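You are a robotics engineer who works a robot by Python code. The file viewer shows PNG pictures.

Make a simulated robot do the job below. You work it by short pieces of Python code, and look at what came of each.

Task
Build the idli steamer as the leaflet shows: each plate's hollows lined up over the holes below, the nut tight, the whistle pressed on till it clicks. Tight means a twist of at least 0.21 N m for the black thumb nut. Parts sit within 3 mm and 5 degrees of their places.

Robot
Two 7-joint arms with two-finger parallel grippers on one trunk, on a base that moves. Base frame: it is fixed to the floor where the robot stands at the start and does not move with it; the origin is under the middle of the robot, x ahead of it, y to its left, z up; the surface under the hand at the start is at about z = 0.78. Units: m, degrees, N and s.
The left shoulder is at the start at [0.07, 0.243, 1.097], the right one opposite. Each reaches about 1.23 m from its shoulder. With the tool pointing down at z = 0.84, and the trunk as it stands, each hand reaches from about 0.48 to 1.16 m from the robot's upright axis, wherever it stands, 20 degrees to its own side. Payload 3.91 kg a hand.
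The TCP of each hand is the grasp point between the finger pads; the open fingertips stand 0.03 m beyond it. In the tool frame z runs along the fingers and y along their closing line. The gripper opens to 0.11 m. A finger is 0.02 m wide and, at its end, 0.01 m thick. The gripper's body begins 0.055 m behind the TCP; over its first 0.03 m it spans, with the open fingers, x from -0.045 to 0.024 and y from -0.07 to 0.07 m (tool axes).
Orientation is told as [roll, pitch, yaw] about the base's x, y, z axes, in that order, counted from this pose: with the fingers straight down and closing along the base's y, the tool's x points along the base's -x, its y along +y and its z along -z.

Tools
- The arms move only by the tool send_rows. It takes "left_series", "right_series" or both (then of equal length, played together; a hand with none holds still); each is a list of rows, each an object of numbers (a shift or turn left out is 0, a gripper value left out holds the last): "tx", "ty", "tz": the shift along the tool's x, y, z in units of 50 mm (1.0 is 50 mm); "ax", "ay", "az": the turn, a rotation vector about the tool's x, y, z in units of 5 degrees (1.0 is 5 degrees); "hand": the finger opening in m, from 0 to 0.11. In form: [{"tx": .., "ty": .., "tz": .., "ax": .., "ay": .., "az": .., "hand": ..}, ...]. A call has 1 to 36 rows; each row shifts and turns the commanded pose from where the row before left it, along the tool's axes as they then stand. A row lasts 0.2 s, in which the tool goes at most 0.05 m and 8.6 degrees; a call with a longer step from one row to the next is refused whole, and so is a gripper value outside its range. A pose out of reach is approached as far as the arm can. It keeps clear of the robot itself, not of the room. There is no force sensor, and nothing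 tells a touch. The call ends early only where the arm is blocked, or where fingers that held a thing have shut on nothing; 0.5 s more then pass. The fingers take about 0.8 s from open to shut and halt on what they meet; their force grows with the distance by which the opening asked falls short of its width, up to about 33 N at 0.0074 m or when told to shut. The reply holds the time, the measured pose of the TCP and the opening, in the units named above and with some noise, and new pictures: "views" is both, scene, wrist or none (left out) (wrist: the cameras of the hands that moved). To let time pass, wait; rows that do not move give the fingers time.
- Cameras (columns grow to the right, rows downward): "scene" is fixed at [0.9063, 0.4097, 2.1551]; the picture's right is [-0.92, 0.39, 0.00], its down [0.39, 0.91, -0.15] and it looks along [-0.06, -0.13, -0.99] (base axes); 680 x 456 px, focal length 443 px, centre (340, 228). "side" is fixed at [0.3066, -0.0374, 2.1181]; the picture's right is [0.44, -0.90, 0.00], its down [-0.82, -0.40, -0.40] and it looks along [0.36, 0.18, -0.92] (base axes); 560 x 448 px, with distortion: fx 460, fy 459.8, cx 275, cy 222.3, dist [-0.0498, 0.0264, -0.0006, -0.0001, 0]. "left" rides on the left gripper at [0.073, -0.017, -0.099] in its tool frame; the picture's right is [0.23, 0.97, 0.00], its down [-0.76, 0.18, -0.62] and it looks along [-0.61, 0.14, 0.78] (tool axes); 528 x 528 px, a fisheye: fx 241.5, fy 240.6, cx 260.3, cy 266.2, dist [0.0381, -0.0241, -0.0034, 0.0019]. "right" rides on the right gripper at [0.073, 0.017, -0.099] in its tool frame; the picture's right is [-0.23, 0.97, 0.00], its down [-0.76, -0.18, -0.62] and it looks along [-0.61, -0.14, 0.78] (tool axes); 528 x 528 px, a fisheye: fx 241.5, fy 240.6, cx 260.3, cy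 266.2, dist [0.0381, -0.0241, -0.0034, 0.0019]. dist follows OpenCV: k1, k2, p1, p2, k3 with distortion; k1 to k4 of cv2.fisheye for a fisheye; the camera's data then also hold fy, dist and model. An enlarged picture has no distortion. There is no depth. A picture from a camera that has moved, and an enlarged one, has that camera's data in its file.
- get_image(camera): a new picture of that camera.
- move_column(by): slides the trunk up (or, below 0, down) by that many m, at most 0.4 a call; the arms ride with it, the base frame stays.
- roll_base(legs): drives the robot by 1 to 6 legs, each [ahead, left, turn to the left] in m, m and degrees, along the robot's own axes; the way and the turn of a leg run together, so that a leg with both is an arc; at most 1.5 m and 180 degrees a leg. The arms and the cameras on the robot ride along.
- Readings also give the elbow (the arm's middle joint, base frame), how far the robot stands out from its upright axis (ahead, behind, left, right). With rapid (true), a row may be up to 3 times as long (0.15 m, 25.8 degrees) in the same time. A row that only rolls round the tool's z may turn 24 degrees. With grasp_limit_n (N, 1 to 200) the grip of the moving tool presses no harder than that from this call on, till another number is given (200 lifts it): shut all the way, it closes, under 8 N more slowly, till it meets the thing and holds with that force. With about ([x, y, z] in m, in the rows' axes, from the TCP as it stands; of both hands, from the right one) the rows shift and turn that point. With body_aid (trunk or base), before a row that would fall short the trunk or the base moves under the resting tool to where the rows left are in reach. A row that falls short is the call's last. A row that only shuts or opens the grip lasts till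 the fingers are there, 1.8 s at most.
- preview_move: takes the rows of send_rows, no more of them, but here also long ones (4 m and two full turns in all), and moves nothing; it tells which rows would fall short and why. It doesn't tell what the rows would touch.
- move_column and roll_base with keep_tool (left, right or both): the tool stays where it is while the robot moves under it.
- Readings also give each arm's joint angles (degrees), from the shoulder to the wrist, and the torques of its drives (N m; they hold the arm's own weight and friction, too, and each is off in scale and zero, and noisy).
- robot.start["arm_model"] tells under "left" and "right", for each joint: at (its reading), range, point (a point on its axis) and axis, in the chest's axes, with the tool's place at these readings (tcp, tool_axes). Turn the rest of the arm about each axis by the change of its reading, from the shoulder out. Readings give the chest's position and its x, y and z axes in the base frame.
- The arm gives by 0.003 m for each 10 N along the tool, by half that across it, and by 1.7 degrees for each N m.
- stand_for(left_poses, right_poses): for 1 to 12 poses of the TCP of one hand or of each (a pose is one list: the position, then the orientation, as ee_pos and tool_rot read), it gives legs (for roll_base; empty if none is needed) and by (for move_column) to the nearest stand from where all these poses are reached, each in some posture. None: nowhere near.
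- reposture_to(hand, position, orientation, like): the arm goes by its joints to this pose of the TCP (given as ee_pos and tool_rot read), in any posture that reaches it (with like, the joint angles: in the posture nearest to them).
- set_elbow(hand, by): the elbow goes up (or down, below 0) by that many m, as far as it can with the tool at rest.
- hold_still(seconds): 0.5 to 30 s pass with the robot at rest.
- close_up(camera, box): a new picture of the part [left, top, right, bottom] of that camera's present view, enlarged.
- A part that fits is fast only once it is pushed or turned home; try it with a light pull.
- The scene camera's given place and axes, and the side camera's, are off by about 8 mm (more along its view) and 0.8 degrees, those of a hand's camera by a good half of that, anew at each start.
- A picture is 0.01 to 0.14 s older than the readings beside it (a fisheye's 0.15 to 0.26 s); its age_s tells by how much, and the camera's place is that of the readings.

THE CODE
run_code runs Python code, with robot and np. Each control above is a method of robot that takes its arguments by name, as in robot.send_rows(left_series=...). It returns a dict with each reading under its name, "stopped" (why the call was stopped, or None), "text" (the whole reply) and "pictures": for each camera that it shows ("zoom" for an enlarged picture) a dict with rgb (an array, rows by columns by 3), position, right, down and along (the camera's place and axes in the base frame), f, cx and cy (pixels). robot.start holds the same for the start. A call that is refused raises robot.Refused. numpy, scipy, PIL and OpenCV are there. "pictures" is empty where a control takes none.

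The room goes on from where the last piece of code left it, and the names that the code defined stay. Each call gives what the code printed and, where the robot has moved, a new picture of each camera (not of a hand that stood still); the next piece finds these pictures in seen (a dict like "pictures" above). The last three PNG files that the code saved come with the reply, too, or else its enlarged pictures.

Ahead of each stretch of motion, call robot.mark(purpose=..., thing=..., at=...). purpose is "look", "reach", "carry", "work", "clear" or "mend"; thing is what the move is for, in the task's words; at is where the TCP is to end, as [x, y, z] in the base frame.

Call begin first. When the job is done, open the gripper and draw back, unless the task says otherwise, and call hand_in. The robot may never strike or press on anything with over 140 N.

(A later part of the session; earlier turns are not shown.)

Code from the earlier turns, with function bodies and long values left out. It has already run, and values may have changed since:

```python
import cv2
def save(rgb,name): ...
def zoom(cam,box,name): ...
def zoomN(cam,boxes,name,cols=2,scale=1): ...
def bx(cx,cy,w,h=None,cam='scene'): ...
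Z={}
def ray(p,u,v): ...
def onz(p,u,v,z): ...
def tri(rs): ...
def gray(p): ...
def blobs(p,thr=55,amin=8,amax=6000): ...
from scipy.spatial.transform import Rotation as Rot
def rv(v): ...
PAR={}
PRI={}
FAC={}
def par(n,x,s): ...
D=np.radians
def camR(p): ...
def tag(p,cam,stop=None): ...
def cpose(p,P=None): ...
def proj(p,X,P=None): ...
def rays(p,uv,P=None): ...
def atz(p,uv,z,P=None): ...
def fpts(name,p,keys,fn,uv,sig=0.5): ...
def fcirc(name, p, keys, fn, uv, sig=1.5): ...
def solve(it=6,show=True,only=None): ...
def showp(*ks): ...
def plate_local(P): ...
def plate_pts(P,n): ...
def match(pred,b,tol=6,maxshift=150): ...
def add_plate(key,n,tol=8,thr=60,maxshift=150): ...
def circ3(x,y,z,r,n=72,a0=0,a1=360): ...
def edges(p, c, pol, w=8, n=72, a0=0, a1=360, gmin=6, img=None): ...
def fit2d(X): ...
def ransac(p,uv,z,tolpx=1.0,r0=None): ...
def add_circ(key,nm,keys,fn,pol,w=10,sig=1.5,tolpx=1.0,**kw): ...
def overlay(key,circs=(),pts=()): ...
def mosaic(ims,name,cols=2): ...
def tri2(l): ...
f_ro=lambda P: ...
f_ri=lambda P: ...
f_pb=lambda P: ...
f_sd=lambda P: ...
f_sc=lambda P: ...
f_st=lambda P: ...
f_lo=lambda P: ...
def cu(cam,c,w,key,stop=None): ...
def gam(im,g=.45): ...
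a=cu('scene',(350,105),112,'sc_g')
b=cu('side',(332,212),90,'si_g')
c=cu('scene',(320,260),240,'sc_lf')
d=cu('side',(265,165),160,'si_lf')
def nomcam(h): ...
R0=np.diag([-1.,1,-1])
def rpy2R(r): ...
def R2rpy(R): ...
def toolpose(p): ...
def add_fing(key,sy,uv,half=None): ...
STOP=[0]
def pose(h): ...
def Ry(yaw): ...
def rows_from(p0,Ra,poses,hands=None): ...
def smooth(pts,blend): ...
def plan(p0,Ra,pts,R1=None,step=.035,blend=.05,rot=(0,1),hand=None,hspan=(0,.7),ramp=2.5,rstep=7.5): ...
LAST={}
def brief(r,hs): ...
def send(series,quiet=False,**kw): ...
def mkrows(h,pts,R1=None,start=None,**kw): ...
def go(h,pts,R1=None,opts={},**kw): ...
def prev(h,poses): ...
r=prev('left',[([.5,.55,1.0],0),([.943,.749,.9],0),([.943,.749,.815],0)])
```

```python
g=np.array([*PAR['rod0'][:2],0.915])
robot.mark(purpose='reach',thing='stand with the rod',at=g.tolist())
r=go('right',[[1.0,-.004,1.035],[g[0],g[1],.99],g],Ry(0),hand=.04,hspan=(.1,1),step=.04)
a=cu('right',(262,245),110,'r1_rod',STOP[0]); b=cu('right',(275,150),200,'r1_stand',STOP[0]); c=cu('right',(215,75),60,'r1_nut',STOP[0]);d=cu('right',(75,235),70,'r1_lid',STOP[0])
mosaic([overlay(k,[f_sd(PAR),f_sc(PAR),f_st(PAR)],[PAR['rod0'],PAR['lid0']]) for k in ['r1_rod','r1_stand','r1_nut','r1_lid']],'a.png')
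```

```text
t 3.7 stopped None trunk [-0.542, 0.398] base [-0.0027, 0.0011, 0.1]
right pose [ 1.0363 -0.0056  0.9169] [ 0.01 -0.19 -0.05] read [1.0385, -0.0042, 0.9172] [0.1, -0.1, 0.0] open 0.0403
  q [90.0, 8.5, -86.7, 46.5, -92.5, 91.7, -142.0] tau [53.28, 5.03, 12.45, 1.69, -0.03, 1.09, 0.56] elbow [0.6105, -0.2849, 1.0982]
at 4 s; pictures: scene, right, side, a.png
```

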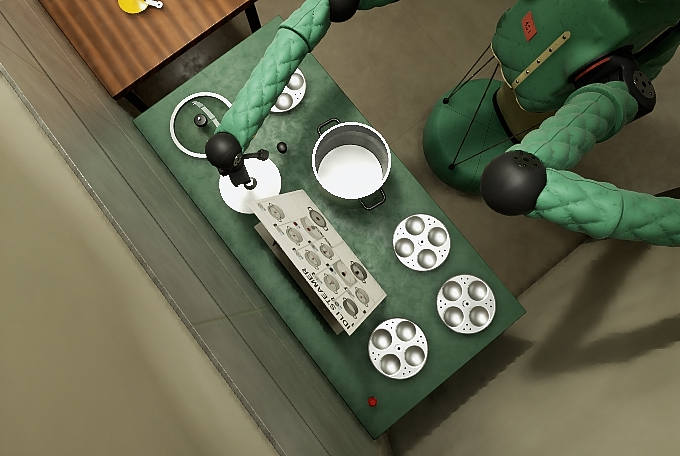

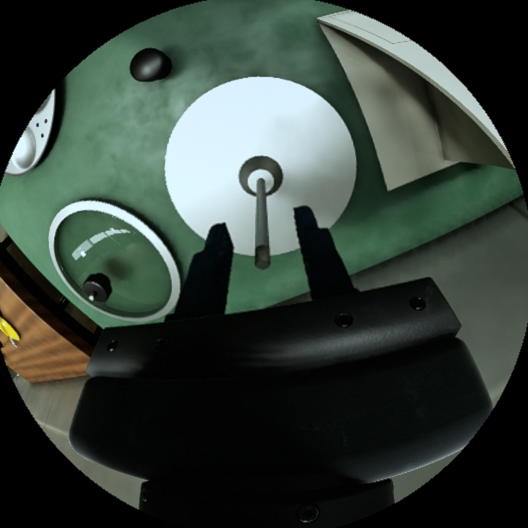

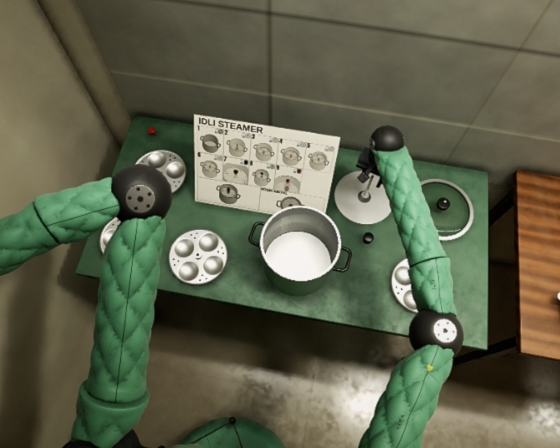

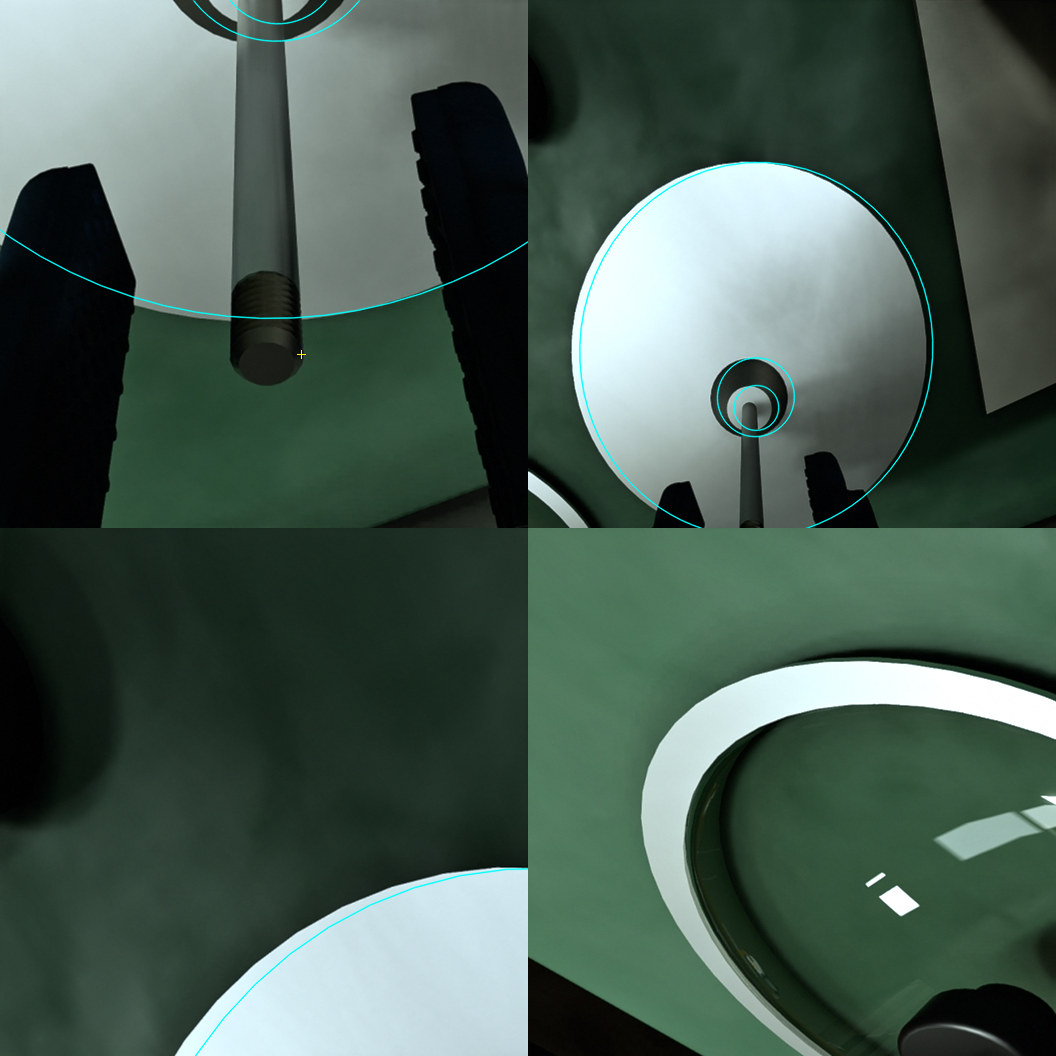

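```python
for k in list(PAR):
    if k.startswith('st_'): PRI[k]=(np.zeros(6),np.array([.0013]*3+[D(.1)]*3))
def tag(p,cam,stop=None):
    p['cam']=cam; p['R']=camR(p)
    if cam in('left','right'):
        p['stop']='st_%s_%s'%(cam,stop)
        if p['stop'] not in PAR: par(p['stop'],np.zeros(6),[.0013]*3+[D(.1)]*3)
        if p['stop'] not in BASEP: BASEP[p['stop']]={k:p[k] for k in('position','R','cam','stop')}
        p['position']=BASEP[p['stop']]['position']; p['R']=BASEP[p['stop']]['R']
    else: p['stop']='zero'
    return p
BASEP={}
for k in ['r0_f1','l0_f1','r1_rod']: BASEP[Z[k]['stop']]={j:Z[k][j] for j in('position','R','cam','stop')}
CMD0={'right':toolpose(Z['r0_f1']),'left':toolpose(Z['l0_f1'])}
CMD={'right':(g.copy(),Ry(0)),'left':CMD0['left']}
for h in CMD: par('off_'+h,np.zeros(6),[.003]*3+[D(.2)]*3)
def truetool(st,P=None):
    P=P or PAR; b=BASEP[st]; s=P[st]; t,Rc=nomcam(b['cam']); R=rv(s[3:])@b['R']@Rc.T; return b['position']+s[:3]-R@t,R
def lg(R): return cv2.Rodrigues(R)[0].ravel() if np.trace(R)<2.999 else .5*np.array([R[2,1]-R[1,2],R[0,2]-R[2,0],R[1,0]-R[0,1]])
HIST={}
def reg(h,r=None,stop=None,cmd=None,sig=(.0007,.15)):
    r=r or LAST; stop=STOP[0] if stop is None else stop; st='st_%s_%s'%(h,stop)
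    if st not in BASEP: tag(robot.get_image(camera=h)['pictures'][h],h,stop)
    pr=np.array(r[h+'_ee_pos']); Rr=rpy2R(r[h+'_tool_rot']); pc,Rc=cmd or CMD[h]; pc=pc.copy(); HIST[st]=(pc,Rc)
    def f(P):
        t,R=truetool(st,P); o=P['off_'+h]; dR=rv(o[3:]); p0=CMD0[h][0]
        return np.r_[(t-pr)/.0013,lg(R@Rr.T)/D(.1),(t-(p0+o[:3]+dR@(pc-p0)))/sig[0],lg(R@(dR@Rc).T)/D(sig[1])]
    FAC[st+'_kin']=([st,'off_'+h],f); return st
reg('right',robot.start,0,CMD0['right']); reg('left',robot.start,0,CMD0['left']); st=reg('right')
KF=np.array([[241.5,0,260.3],[0,240.6,266.2],[0,0,1.]]); DF=np.array([0.0381,-0.0241,-0.0034,0.0019])
def look(cam,X,size,key):
    X=np.array(X,float)
    if cam in('left','right'):
        st='st_%s_%s'%(cam,STOP[0])
        if st not in BASEP: reg(cam)
        o,R=cpose(BASEP[st]); q=(X-o)@R; uv=cv2.fisheye.distortPoints(np.array([[q[:2]/q[2]]]),KF,DF)[0,0]; w=241*size/np.linalg.norm(q); W=H=528
    else:
        p=tag(dict(robot.start['pictures'][cam]),cam); o,R=cpose(p); q=(X-o)@R; x=q[:2]/q[2]
        if cam=='side': x=x*(1-.0498*(x@x)+.0264*(x@x)**2)
        uv=x*p['f']+[p['cx'],p['cy']]; H,W=p['rgb'].shape[:2]; w=max(p['f']*size/q[2]*W/H,W/6)
    b=bx(uv[0],uv[1],max(w,20),cam=cam); b=[max(b[0],0),max(b[1],0),min(b[2],W),min(b[3],H)]
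    p=robot.close_up(camera=cam,box=b)['pictures']['zoom']; Z[key]=tag(p,cam,STOP[0]); return p
def where(h):
    st='st_%s_%s'%(h,STOP[0]); t,R=truetool(st); print(h,'true',t,R2rpy(R).round(2),'true-cmd mm',((t-CMD[h][0])*1e3).round(2),'deg',np.degrees(lg(R@CMD[h][1].T)).round(2)); return t,R
fpts('r1_rod',Z['r1_rod'],['rod0'],lambda P:P['rod0'],[266.5,363.5],1.5)
solve(show=False)
for nm,fn,pol in [('sd',f_sd,-1),('sc',f_sc,1),('st',f_st,-1)]: add_circ('r1_stand',nm,['rod0','standg'],fn,pol,5,n=48)
look('right',[.9015,-.066,.795],.07,'r1_nut'); look('right',PAR['lid0']-[0,0,.015],.06,'r1_lid'); look('side',[.9015,-.066,.795],.05,'si_nut'); look('side',[*PAR['plA'][:2],.79],.2,'si_A1')
add_plate('si_A1','A',4,maxshift=10)
solve(only=['kin','r1','fing','A1']); showp()
t,R=where('right'); print('rod tip in tool',R.T@(PAR['rod0']-t))
mosaic([gam(overlay(k,[],[PAR['rod0'],PAR['lid0']]),.6) for k in ['r1_rod','si_nut','r1_nut','r1_lid']],'a.png')
```

```text
r1_stand sd 35 [ 1.0373 -0.0022] 0.0968 z 0.7828
r1_stand sc 45 [ 1.0373 -0.0022] 0.0218 z 0.7828
r1_stand st 42 [ 1.0373 -0.0022] 0.0121 z 0.7978
{'r0_f1_fing': 0.46, 'r0_f2_fing': 0.33, 'l0_f1_fing': 0.33, 'l0_f2_fing': 0.46, 'st_right_0_kin': 0.32, 'st_left_0_kin': 0.38, 'st_right_1_kin': 0.38, 'r1_rod': 0.2, 'r1_stand_sd': 0.08, 'r1_stand_sc': 0.1, 'r1_stand_st': 0.05, 'si_A1_plA': 0.12}
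cam_scene [ 0.0025  0.0027  0.0093 -0.009  -0.001  -0.0069] +- [0.0011 0.001  0.0012 0.0007 0.0007 0.0008]
cam_side [-0.003  -0.0002 -0.002  -0.0045  0.0005 -0.0056] +- [0.0008 0.001  0.0013 0.0007 0.0006 0.0007]
cam_left [-0.0011 -0.0047  0.0055  0.0026 -0.0031 -0.0016] +- [0.0009 0.001  0.0015 0.0014 0.0014 0.0014]
cam_right [-0.0001 -0.0002  0.0015 -0.0036  0.0021  0.0015] +- [0.0007 0.0008 0.0015 0.0013 0.0012 0.0012]
zero [0. 0. 0. 0. 0. 0.] +- [0. 0. 0. 0. 0. 0.]
st_right_0 [ 0.0003 -0.0016  0.0009 -0.0002 -0.001   0.    ] +- [0.0007 0.0007 0.0007 0.001  0.0011 0.0011]
st_left_0 [ 0.0004 -0.     -0.0005 -0.0012  0.0009  0.0009] +- [0.0009 0.0009 0.0009 0.0012 0.0012 0.0012]
plA [ 0.8364 -0.264   0.7061] +- [0.0007 0.0004 0.0011]
plB [0.6188 0.3767 0.7087] +- [0.0007 0.0003 0.0009]
plC [0.5714 0.5989 1.1887] +- [0.0008 0.0004 0.001 ]
plD [0.8116 0.6387 1.4936] +- [0.0009 0.0004 0.0012]
plz [0.7912] +- [0.0013]
plg [0.0619 0.0759 0.1222 0.0148] +- [0.0001 0.0001 0.0003 0.0001]
rod0 [ 1.0375 -0.0022  0.9214] +- [0.0008 0.0003 0.0014]
lid0 [ 1.1036 -0.2366  0.8404] +- [0.0008 0.0005 0.0015]
wh0 [0.9431 0.7493 0.8029] +- [0.0011 0.0008 0.002 ]
pot [0.7381 0.098 ] +- [0.0007 0.0002]
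potrim [0.9576 0.1088 0.1025] +- [0.0013 0.0001 0.0001]
potbot [0.784  0.1018] +- [0.0015 0.0002]
standg [0.7829 0.0968 0.0218 0.7979 0.012 ] +- [0.0014 0.0001 0.0001 0.0014 0.0001]
lidrim [0.7891 0.1088 0.1   ] +- [0.0014 0.0001 0.05  ]
hubr [0.011] +- [0.0001]
plrim [0.    0.089] +- [0.01 0.05]
fing [0.0095 0.0551 0.0298] +- [0.0001 0.0005 0.0007]
st_right_1 [ 0.0015  0.0018 -0.0004  0.0008  0.0008  0.0006] +- [0.0007 0.0007 0.0007 0.001  0.0011 0.0012]
off_right [ 0.0002 -0.0016  0.001   0.0003 -0.0013 -0.0001] +- [0.0008 0.0008 0.0008 0.0017 0.0015 0.0016]
off_left [ 0.0003 -0.0001 -0.0006 -0.0007  0.0006  0.0006] +- [0.0011 0.0011 0.0011 0.0022 0.0022 0.0022]
right true [ 1.0377 -0.0037  0.9164] [ 0.05 -0.15 -0.01] true-cmd mm [ 0.21 -1.59  1.44] deg [ 0.05 -0.15 -0.01]
rod tip in tool [ 0.0002  0.0015 -0.0049]
at 4 s; pictures: a.png
```

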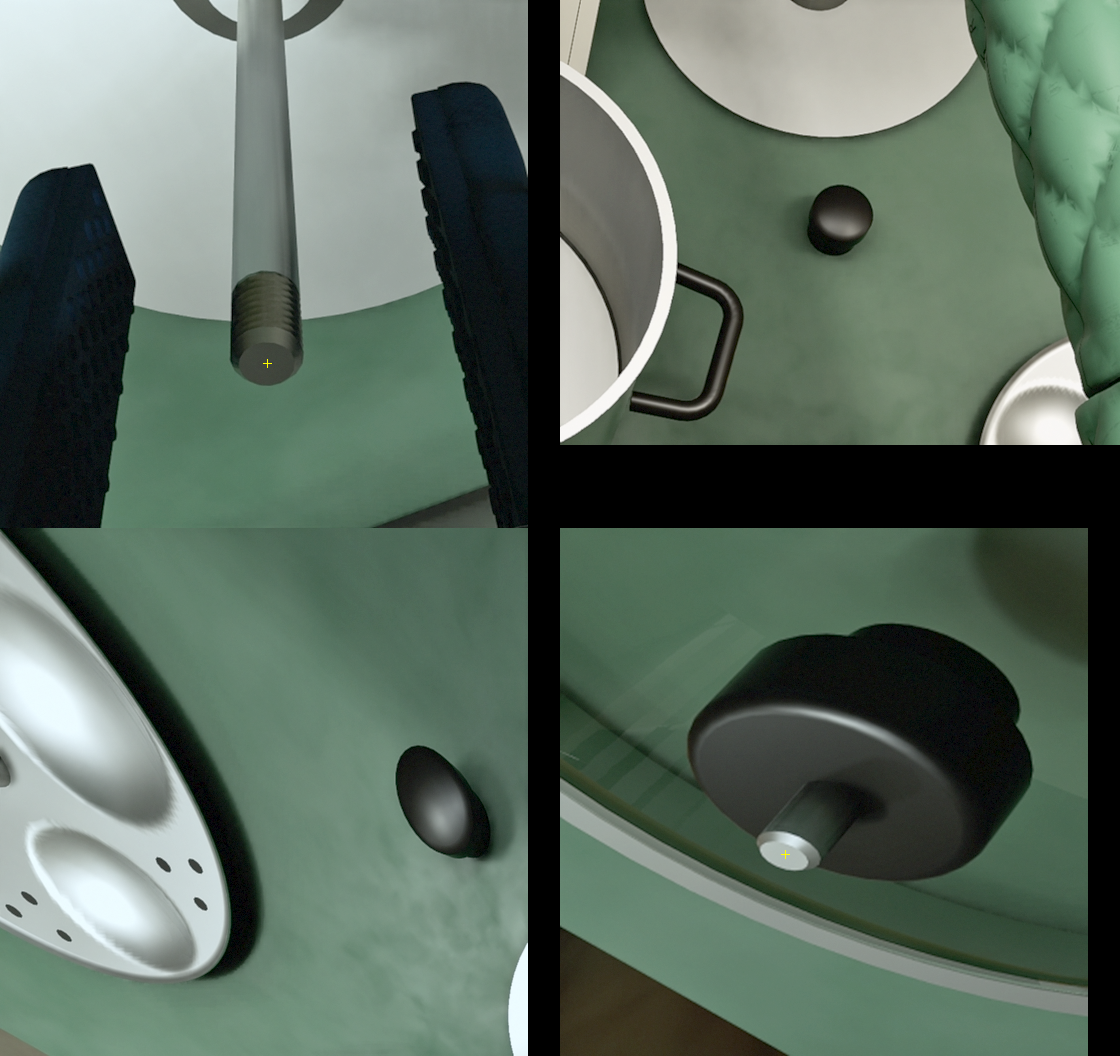

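```python
fpts('r1_lidtip',Z['r1_lid'],['lid0'],lambda P:P['lid0'],[785-560,856.5-528],1.5)
add_plate('r1_nut','A',4,maxshift=10); solve(show=False)
OFF={h:(np.zeros(3),np.eye(3)) for h in CMD}
def sync(h):
    t,R=where(h); OFF[h]=(t-CMD[h][0],R@CMD[h][1].T); return t,R
def now(h): return CMD[h][0]+OFF[h][0],OFF[h][1]@CMD[h][1]
def advance(pR,rows):
    p,R=pR
    for r in rows:
        p=p+R@np.array([r.get(k,0) for k in('tx','ty','tz')])*.05; R=R@rv(D(5)*np.array([r.get(k,0) for k in('ax','ay','az')],float))
    return p,R
def brief(r,hs):
    print('t',r['t'],'stopped',r['stopped'],'trunk',r['trunk travel left (down, up)'],'base',r['robot x, y, heading'])
    for h in hs:
        p,R=now(h); print(h,'aim',p,R2rpy(R).round(2),'read',r[h+'_ee_pos'],r[h+'_tool_rot'],'open',r[h+'_opening']); print('  q',r[h+'_joint angles'],'tau',r[h+'_joint torques'],'elbow',r[h+'_elbow'])
def send(series,quiet=False,**kw):
    n=max(len(v) for v in series.values()); series={h:v+[{'tx':0}]*(n-len(v)) for h,v in series.items()}
    r=robot.send_rows(**{h+'_series':v for h,v in series.items()},**kw); STOP[0]+=1; LAST.clear(); LAST.update(r)
    for h,v in series.items(): CMD[h]=advance(CMD[h],v)
    if not quiet: brief(r,list(series))
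    if r['stopped'] or 'short' in r['text']: print(r['text']); raise RuntimeError('stopped')
    return r
def mkrows(h,pts,R1=None,start=None,**kw):
    p0,Ra=start or now(h); poses,hands=plan(p0,Ra,pts,R1,**kw); return rows_from(p0,Ra,poses,hands)
def pv(h,rows): t=robot.preview_move(**{h+'_series':rows})['text']; print(len(rows),'rows:',t); return t.startswith('every')
t,R=sync('right')
g=np.array([*PAR['rod0'][:2],0.915])
robot.mark(purpose='reach',thing='stand with the rod',at=g.tolist())
send({'right':mkrows('right',[g],Ry(0),hand=.02)+[{'hand':0}]})
pot=PAR['pot'].copy()
rows=mkrows('right',[[g[0],g[1]-.004,.97],[.995,-.03,1.128],[.87,.005,1.128],[*pot,1.128],[*pot,1.103]],Ry(0),step=.035)
if pv('right',rows):
    robot.mark(purpose='carry',thing='stand with the rod',at=[*pot.tolist(),0.919])
    send({'right':rows})
```

```text
right true [ 1.0377 -0.0037  0.9164] [ 0.05 -0.15 -0.01] true-cmd mm [ 0.21 -1.59  1.43] deg [ 0.05 -0.15 -0.01]
t 4.4 stopped None trunk [-0.542, 0.398] base [-0.0027, 0.0011, 0.1]
right aim [ 1.0375 -0.0022  0.915 ] [ 0.  0. -0.] read [1.039, -0.0042, 0.9181] [0.0, -0.1, 0.0] open 0.0074
  q [90.0, 8.3, -86.7, 46.4, -92.5, 91.8, -142.0] tau [52.18, 4.25, 11.64, 2.3, 0.09, 0.99, 0.57] elbow [0.6072, -0.2849, 1.0965]
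17 rows: every row is in reach
t 8.3 stopped None trunk [-0.542, 0.398] base [-0.0027, 0.0011, 0.1]
right aim [0.7386 0.0981 1.1037] [ 0.  0. -0.] read [0.7385, 0.0965, 1.1046] [-0.1, 0.2, 0.1] open 0.0073
  q [102.0, 18.2, -83.1, 93.7, -78.1, 99.6, -102.8] tau [45.91, 6.06, 19.98, -2.11, -0.07, 1.04, 0.65] elbow [0.5844, -0.3752, 1.2114]
at 8 s; pictures: scene, right, side
```

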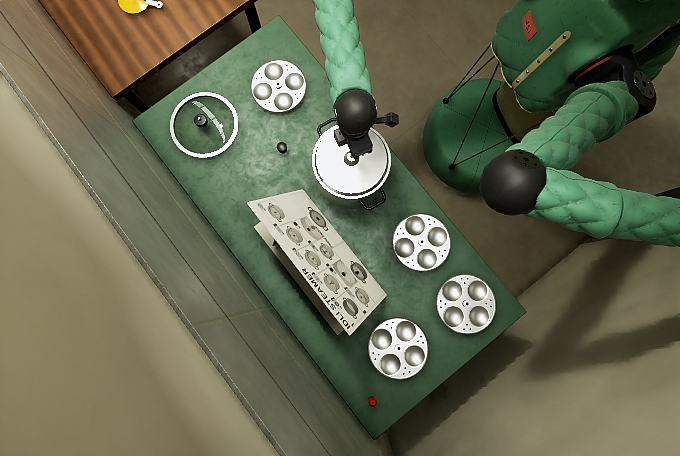

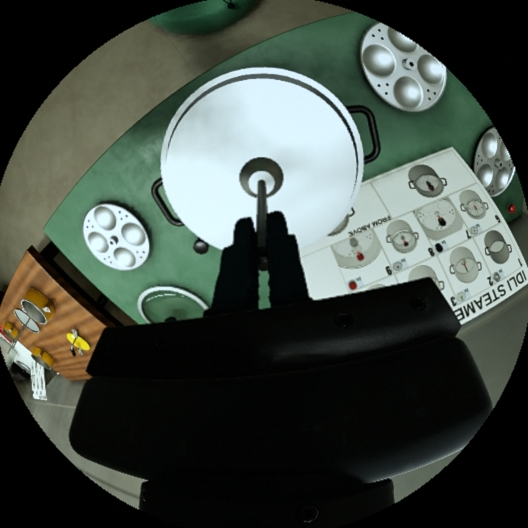

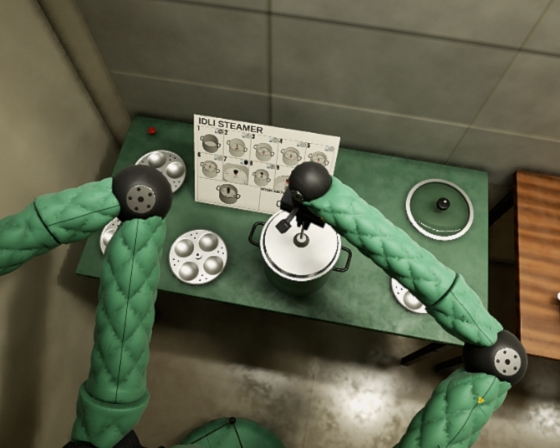

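```python
EST={h:now(h) for h in CMD}
def now(h): return EST[h]
def sync(h): EST[h]=where(h); return EST[h]
def send(series,quiet=False,**kw):
    n=max(len(v) for v in series.values()); series={h:v+[{'tx':0}]*(n-len(v)) for h,v in series.items()}
    r=robot.send_rows(**{h+'_series':v for h,v in series.items()},**kw); STOP[0]+=1; LAST.clear(); LAST.update(r)
    for h,v in series.items(): CMD[h]=advance(CMD[h],v); EST[h]=advance(EST[h],v)
    if not quiet: brief(r,list(series))
    if r['stopped'] or 'short' in r['text']: print(r['text']); raise RuntimeError('stopped')
    return r
def plate_c(n): return np.array([*PAR['pl'+n][:2],PAR['plz'][0]])
for n in 'AB':
    look('right',plate_c(n),.12,'r3_'+n); print(add_plate('r3_'+n,n,6,maxshift=30))
solve(show=False)
look('right',[*pot,.96],.17,'r3_pot'); look('scene',[*pot,.96],.24,'sc3_pot'); look('side',[*pot,.96],.24,'si3_pot')
par('sd3',[*pot,.971],.02); par('sd3t',[*pot],.02)
add_circ('r3_pot','ro',['pot','potrim'],f_ro,-1,5)
for k in ['r3_pot','sc3_pot','si3_pot']:
    add_circ(k,'sd',['sd3','standg'],lambda P:(*P['sd3'],P['standg'][1]),-1,6)
    add_circ(k,'sc',['sd3','standg'],lambda P:(*P['sd3'],P['standg'][2]),1,6,n=36)
solve(only=['3']); showp('sd3','pot','off_right','cam_right','plz'); t,R=sync('right'); print(R.T@(PAR['sd3']-t))
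look('right',t,.05,'r3_f')
mosaic([overlay(k) for k in ['r3_pot','sc3_pot','si3_pot']]+[gam(Z['r3_f']['rgb'])],'a.png')
```

```text
8
13
r3_pot ro 19 [0.7381 0.0983] 0.1087 z 0.9576
r3_pot sd 16 [0.7384 0.0972] 0.0965 z 0.971
r3_pot sc 33 [0.7389 0.0972] 0.0218 z 0.971
sc3_pot sd 62 [0.7388 0.0975] 0.0968 z 0.971
sc3_pot sc 28 [0.7387 0.0975] 0.0218 z 0.971
si3_pot sd 52 [0.7383 0.0971] 0.0968 z 0.971
si3_pot sc 34 [0.7383 0.0971] 0.0218 z 0.971
{'st_right_3_kin': 1.01, 'r3_A_plA': 0.12, 'r3_B_plB': 0.22, 'r3_pot_ro': 0.39, 'r3_pot_sd': 0.24, 'r3_pot_sc': 0.3, 'sc3_pot_sd': 0.16, 'sc3_pot_sc': 0.13, 'si3_pot_sd': 0.15, 'si3_pot_sc': 0.14}
sd3 [0.7387 0.0972 0.9705] +- [0.0007 0.0002 0.0013]
pot [0.7382 0.0981] +- [0.0007 0.0002]
off_right [ 0.     -0.0019  0.0012  0.0007 -0.0007  0.0007] +- [0.0007 0.0007 0.0007 0.0015 0.0013 0.0014]
cam_right [-0.0004 -0.      0.0012 -0.0043  0.0015  0.0019] +- [0.0005 0.0007 0.0014 0.0009 0.0009 0.0009]
plz [0.7911] +- [0.0013]
right true [0.7378 0.0963 1.1049] [-0.13  0.11  0.  ] true-cmd mm [-0.59 -3.42  2.65] deg [-0.08 -0.03 -0.01]
[-0.0012  0.0012  0.1344]
at 8 s; pictures: a.png
```

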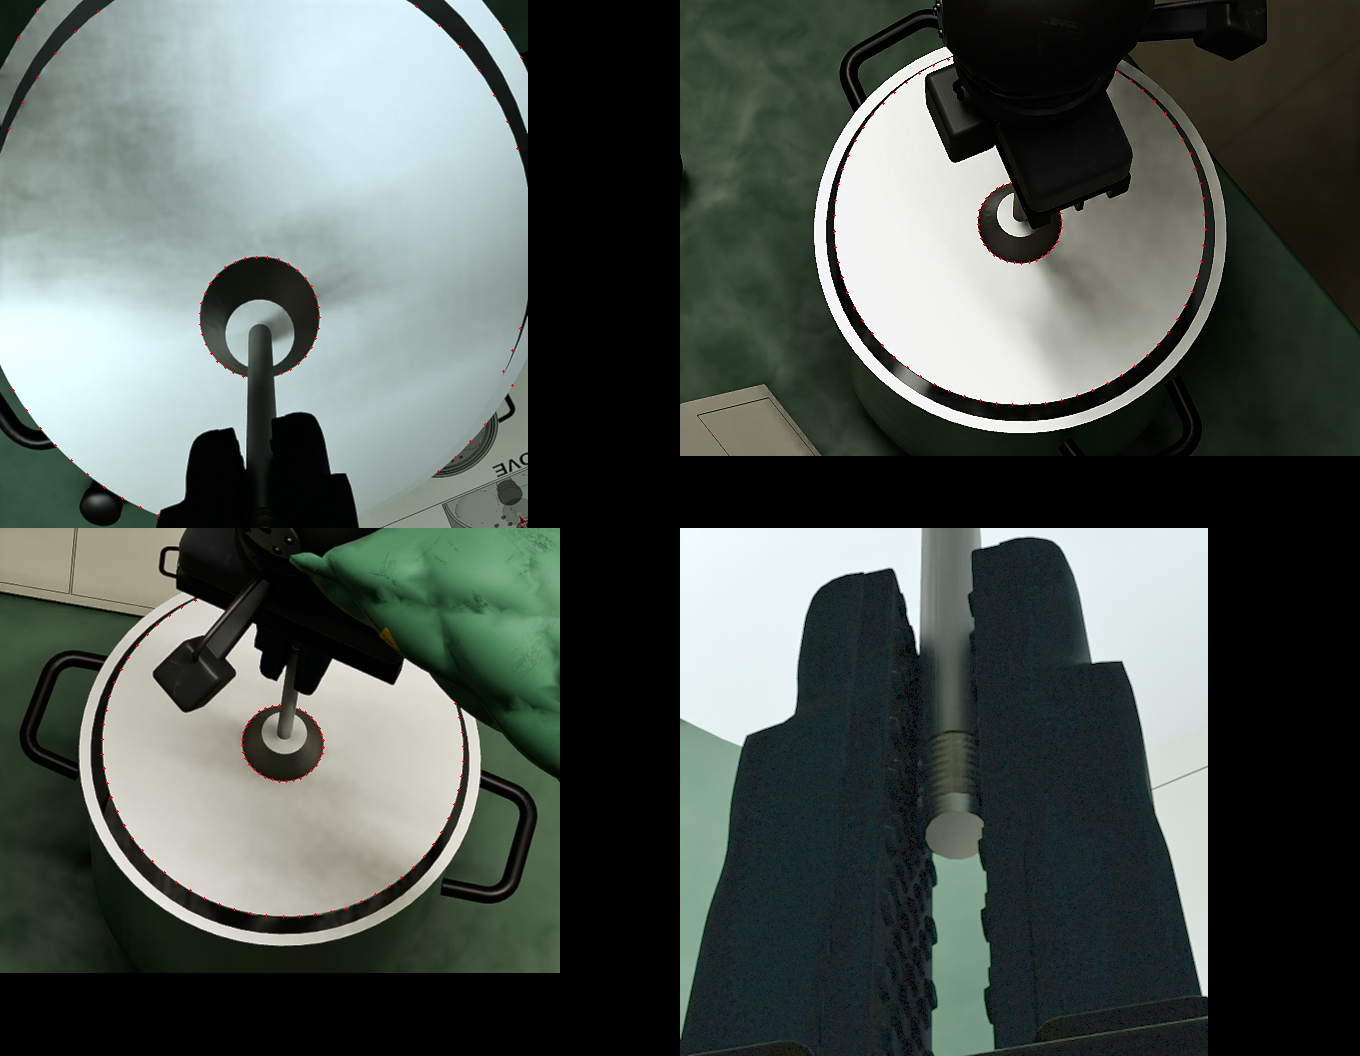

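```python
for k in [k for k in FAC if k.endswith(('3_pot_sd','3_pot_sc','3_pot_ro'))]: FAC.pop(k)
sd=PAR['sd3'].copy(); solve(show=False); t,R=sync('right'); pot=PAR['pot'].copy()
d=pot-(sd[:2]+t[:2])/2
send({'right':mkrows('right',[t+[*d,-.02],t+[*d,-.1815]],Ry(0),step=.025,blend=.01)})
look('scene',[*pot,.87],.24,'sc4_pot'); look('side',[*pot,.87],.24,'si4_pot'); look('right',[*pot,.787],.15,'r4_pot'); look('right',now('right')[0],.05,'r4_f')
par('sd4',[*pot,.789],.02)
for k in ['r4_pot','sc4_pot','si4_pot']:
    add_circ(k,'sd',['sd4','standg'],lambda P:(*P['sd4'],P['standg'][1]),-1,6)
add_circ('r4_pot','sc',['sd4','standg'],lambda P:(*P['sd4'],P['standg'][2]),1,6,n=36)
solve(only=['4']); showp('sd4','pot','potbot'); t,R=where('right'); print(R.T@(PAR['sd4']-t))
mosaic([overlay(k) for k in ['r4_pot','sc4_pot','si4_pot']]+[gam(Z['r4_f']['rgb'])],'a.png')
```

```text
right true [0.7379 0.0963 1.1049] [-0.14  0.14  0.  ] true-cmd mm [-0.45 -3.39  2.66] deg [-0.08 -0.01 -0.01]
t 10.7 stopped None trunk [-0.542, 0.398] base [-0.0027, 0.0011, 0.1]
right aim [0.7378 0.0976 0.9234] [-0.  0. -0.] read [0.7379, 0.0984, 0.9234] [-0.1, 0.1, 0.1] open 0.0073
  q [92.3, 19.2, -90.2, 97.8, -88.2, 90.2, -101.4] tau [45.52, 5.39, 20.79, 1.12, -0.09, 0.99, 0.63] elbow [0.5892, -0.3845, 1.1197]
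r4_pot sd 18 [0.7351 0.0982] 0.0991 z 0.789
sc4_pot sd 18 [0.7381 0.0991] 0.0968 z 0.789
si4_pot sd 7 [0.7421 0.1007] 0.0964 z 0.789
r4_pot sc 33 [0.7375 0.0998] 0.0217 z 0.789
{'st_right_4_kin': 0.51, 'r4_pot_sd': 1.83, 'sc4_pot_sd': 0.2, 'si4_pot_sd': 0.87, 'r4_pot_sc': 0.62}
sd4 [0.7387 0.1    0.791 ] +- [0.0007 0.0003 0.0015]
pot [0.7382 0.0981] +- [0.0007 0.0002]
potbot [0.784  0.1018] +- [0.0015 0.0002]
right true [0.7379 0.0989 0.9226] [0.02 0.03 0.09] true-cmd mm [-0.23 -2.4   1.87] deg [-0.06  0.02  0.08]
[-0.0009  0.0011  0.1316]
at 11 s; pictures: scene, right, side, a.png
```

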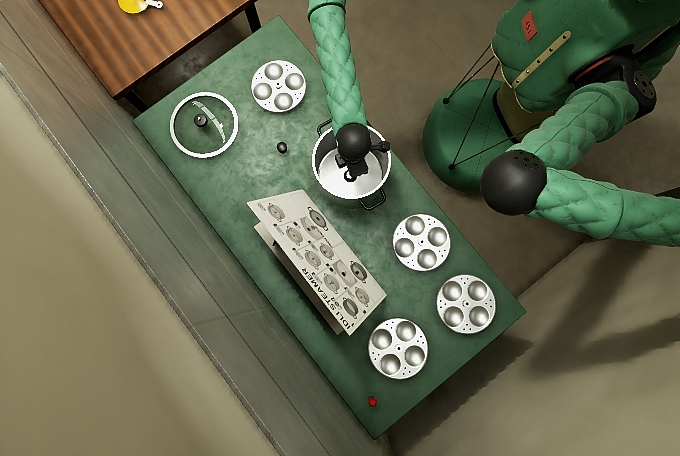

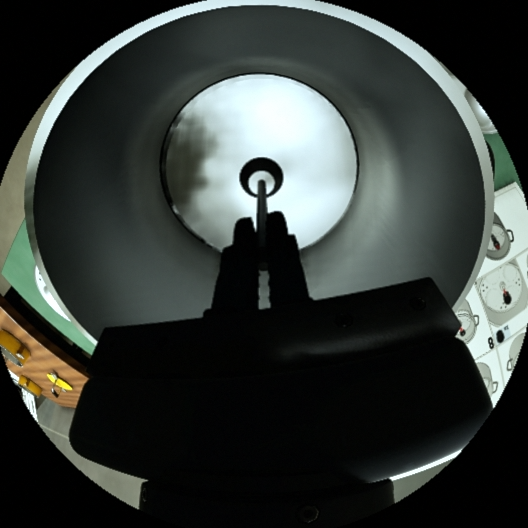

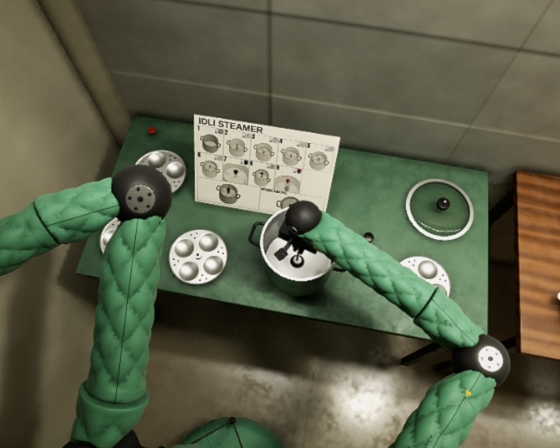

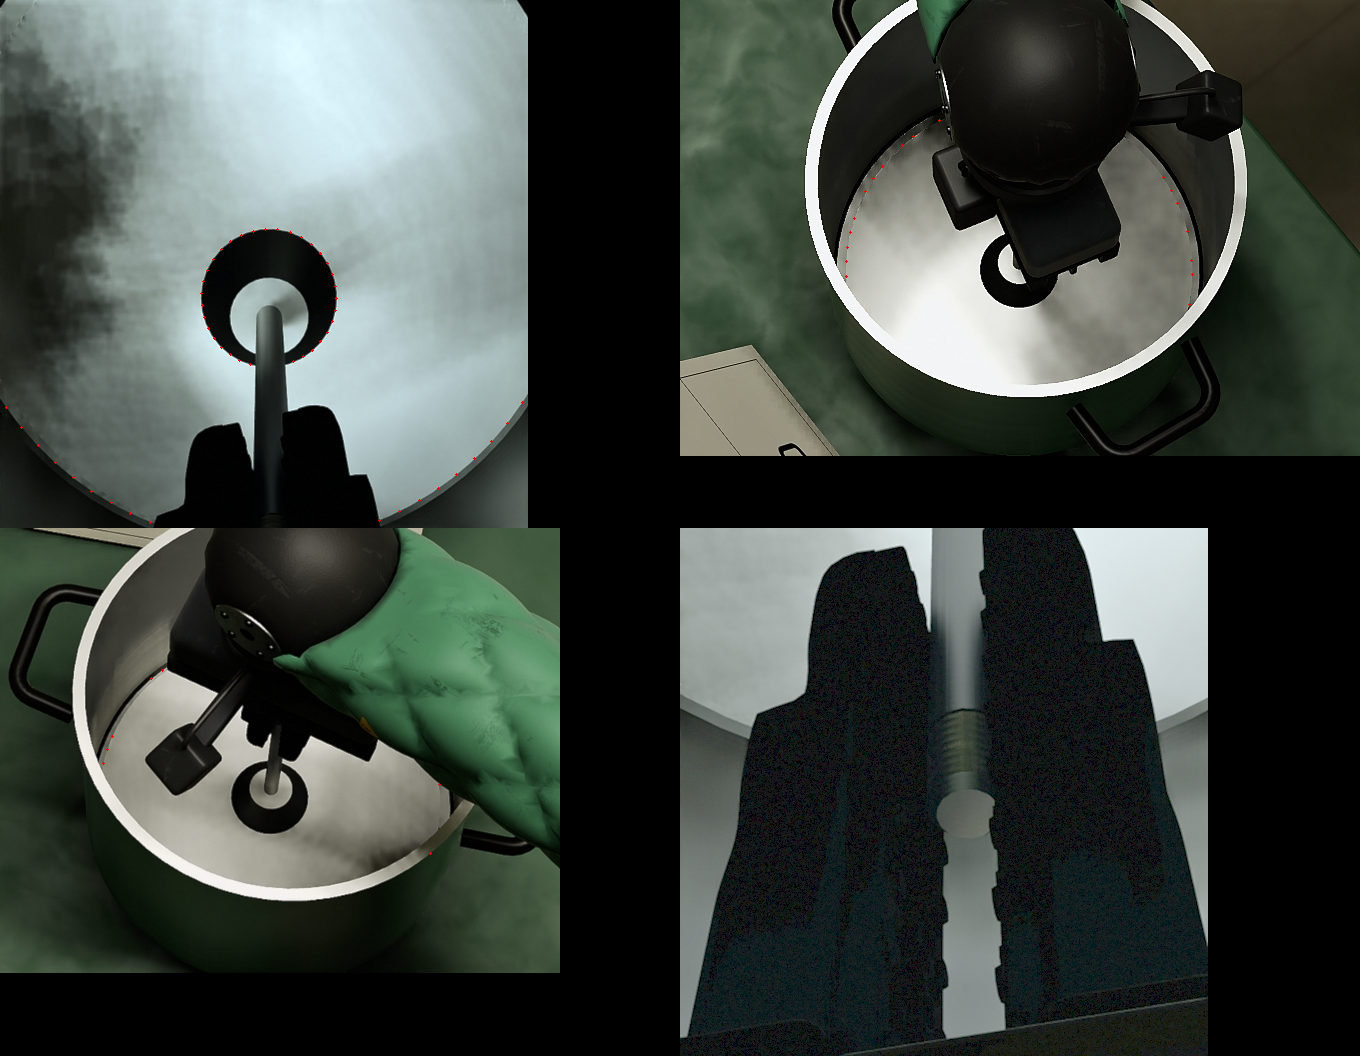

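```python
for k in [k for k in FAC if k.endswith(('4_pot_sd','4_pot_sc'))]: FAC.pop(k)
PAR['sd4'][:]=[*pot,.789]; solve(show=False)
for k in ['sc4_pot','si4_pot']:
    add_circ(k,'sc',['sd4','standg'],lambda P:(*P['sd4'],P['standg'][2]),1,6,n=48)
    add_circ(k,'ro',['pot','potrim'],f_ro,-1,5)
solve(only=['4']); showp('sd4','pot','potbot')
```

```text
sc4_pot sc 33 [0.7381 0.0993] 0.0219 z 0.789
sc4_pot ro 55 [0.7382 0.098 ] 0.1088 z 0.9576
si4_pot sc 46 [0.7388 0.0997] 0.0217 z 0.789
si4_pot ro 39 [0.7382 0.0981] 0.1088 z 0.9576
{'st_right_4_kin': 0.46, 'sc4_pot_sc': 0.09, 'sc4_pot_ro': 0.11, 'si4_pot_sc': 0.14, 'si4_pot_ro': 0.09}
sd4 [0.7383 0.0996 0.7903] +- [0.0007 0.0002 0.0014]
pot [0.7381 0.098 ] +- [0.0007 0.0002]
potbot [0.784  0.1018] +- [0.0015 0.0002]
at 11 s; pictures: none, as the robot has not moved
```

```python
t,R=now('right'); d=PAR['pot']-PAR['sd4'][:2]
send({'right':mkrows('right',[t+[*d,-.002],t+[*d,-.0045]],R,step=.003,blend=.001)})
def meas_stand():
    s=STOP[0]; nm='sd%d'%s; par(nm,[*pot,.787],.02)
    for c in ['scene','side']:
        k='%s%d_pot'%(c[:2],s); look(c,[*pot,.87],.24,k)
        add_circ(k,'sc',[nm,'standg'],lambda P:(*P[nm],P['standg'][2]),1,7,n=48)
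    solve(it=3,only=['%d_pot'%s]); showp(nm,'pot'); return PAR[nm].copy()
meas_stand()
```

```text
t 11.2 stopped None trunk [-0.542, 0.398] base [-0.0027, 0.0011, 0.1]
right aim [0.7376 0.0961 0.9189] [-0.  0. -0.] read [0.7374, 0.0976, 0.9227] [-0.1, 0.1, -0.1] open 0.0073
  q [92.2, 19.3, -90.2, 97.8, -88.4, 90.0, -101.5] tau [39.27, 6.31, 14.99, 2.44, 0.1, 1.19, 0.69] elbow [0.5937, -0.3864, 1.1164]
sc5_pot sc 33 [0.7383 0.0985] 0.0218 z 0.787
si5_pot sc 46 [0.7394 0.0992] 0.0218 z 0.787
{'sc5_pot_sc': 0.1, 'si5_pot_sc': 0.12}
sd5 [0.7386 0.099  0.7891] +- [0.0007 0.0002 0.0014]
pot [0.7381 0.098 ] +- [0.0007 0.0002]
at 11 s; pictures: scene, side, 089_zoom.png, 090_zoom.png
```

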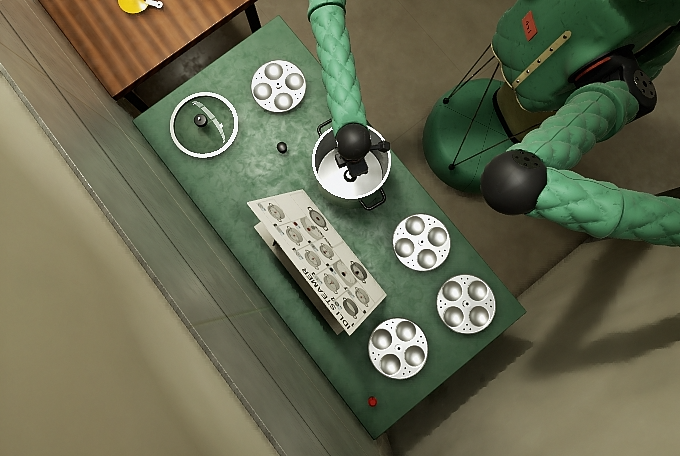

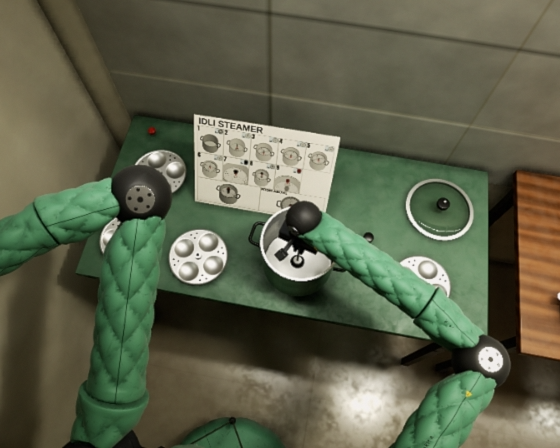

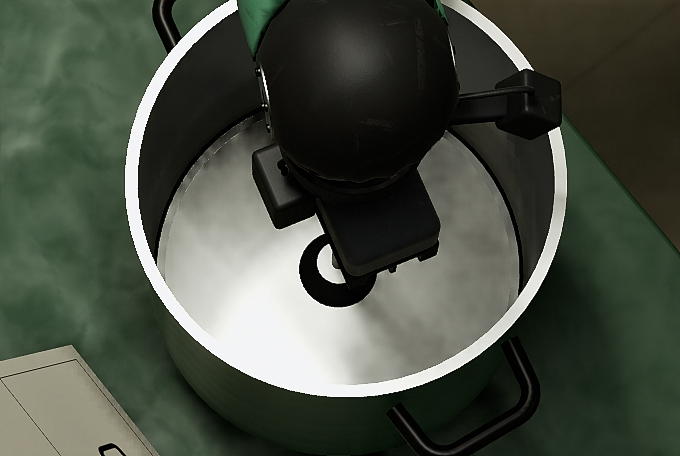

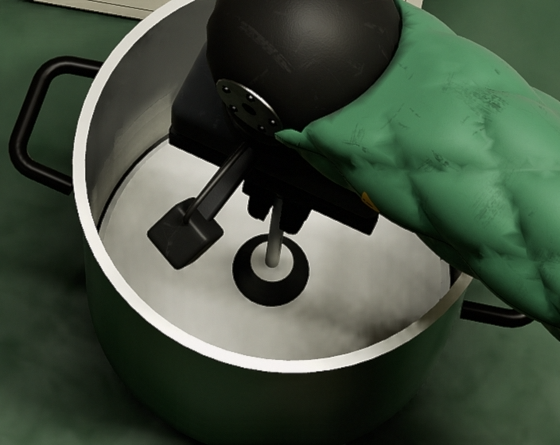

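```python
def gsync(h):
    o=PAR['off_'+h]; dR=rv(o[3:]); p0=CMD0[h][0]; EST[h]=(p0+o[:3]+dR@(CMD[h][0]-p0),dR@CMD[h][1]); return EST[h]
# handle axis from the side picture
p=Z['si3_pot']; H=atz(p,[[33,728-528],[47,686-528],[526,825-528],[513,870-528]],.94); print(H)
m1=H[:2].mean(0); m2=H[2:].mean(0); HA=np.degrees(np.arctan2(*(m1-m2)[1::-1])); print('handle axis',HA,(m1+m2)/2)
HA=98.6
t,R=gsync('right')
robot.mark(purpose='clear',thing='stand with the rod',at=[*t[:2].tolist(),1.0])
send({'right':[{'hand':.045}]},quiet=True)
yawA=np.degrees(PAR['plA'][2])-(HA-45); g=np.array([*PAR['plA'][:2],.827]); print(yawA)
rows=mkrows('right',[[*t[:2],1.045],[.775,-.07,1.03],[g[0],g[1],.93],g],Ry(yawA),step=.042,rot=(.2,.85),blend=.06)
if pv('right',rows):
    robot.mark(purpose='reach',thing='first plate',at=g.tolist())
    send({'right':rows})
s=STOP[0]
look('right',plate_c('A'),.15,'r7_A'); print(add_plate('r7_A','A',8,maxshift=30))
meas_stand()
look('scene',[*pot,.92],.03,'sc7_rod'); look('side',[*pot,.92],.03,'si7_rod')
solve(only=['7']); t,R=where('right'); print('hub top in tool',R.T@(plate_pts(PAR,'A')[-1]-t)); showp('cam_right','plz','off_right')
tip=PAR['sd7']+[0,0,PAR['rod0'][2]-PAR['standg'][0]]
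mosaic([overlay('r7_A',[],plate_pts(PAR,'A')),overlay('sc7_rod',[],[tip]),overlay('si7_rod',[],[tip]),overlay('sc7_pot')],'a.png')
```

```text
[[ 0.6969  0.2279  0.94  ]
 [ 0.7227  0.2325  0.94  ]
 [ 0.7651 -0.0382  0.94  ]
 [ 0.7383 -0.0417  0.94  ]]
handle axis 98.82258760335979 [0.7308 0.0951 0.94  ]
-13.14477486676109
17 rows: every row is in reach
t 16.5 stopped None trunk [-0.542, 0.398] base [-0.0027, 0.0011, 0.1]
right aim [ 0.8364 -0.2639  0.827 ] [ -0.     0.   -13.14] read [0.836, -0.2631, 0.8271] [0.1, 0.1, -13.1] open 0.0455
  q [85.8, 46.5, -91.6, 94.4, -93.5, 85.3, -118.8] tau [40.66, 7.46, 18.17, 2.18, -0.06, 1.11, 0.65] elbow [0.4675, -0.6094, 1.0689]
9
sc7_pot sc 45 [0.7382 0.0984] 0.0218 z 0.787
si7_pot sc 46 [0.7392 0.0991] 0.0217 z 0.787
{'sc7_pot_sc': 0.08, 'si7_pot_sc': 0.13}
sd7 [0.7387 0.0989 0.7888] +- [0.0007 0.0002 0.0014]
pot [0.7383 0.098 ] +- [0.0006 0.0002]
{'st_right_7_kin': 0.71, 'r7_A_plA': 0.15, 'sc7_pot_sc': 0.08, 'si7_pot_sc': 0.13}
right true [ 0.835  -0.2644  0.8276] [  0.03   0.05 -13.13] true-cmd mm [-1.24 -2.54  2.13] deg [0.03 0.03 0.07]
hub top in tool [-0.0016  0.0009  0.022 ]
cam_right [-0.0007  0.0002  0.0015 -0.0043  0.0018  0.0019] +- [0.0005 0.0006 0.0014 0.0009 0.0008 0.0009]
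plz [0.7908] +- [0.0013]
off_right [-0.0003 -0.0019  0.0015 -0.0006  0.0004  0.0006] +- [0.0005 0.0005 0.0005 0.0011 0.0011 0.0011]
at 17 s; pictures: scene, right, side, a.png
```

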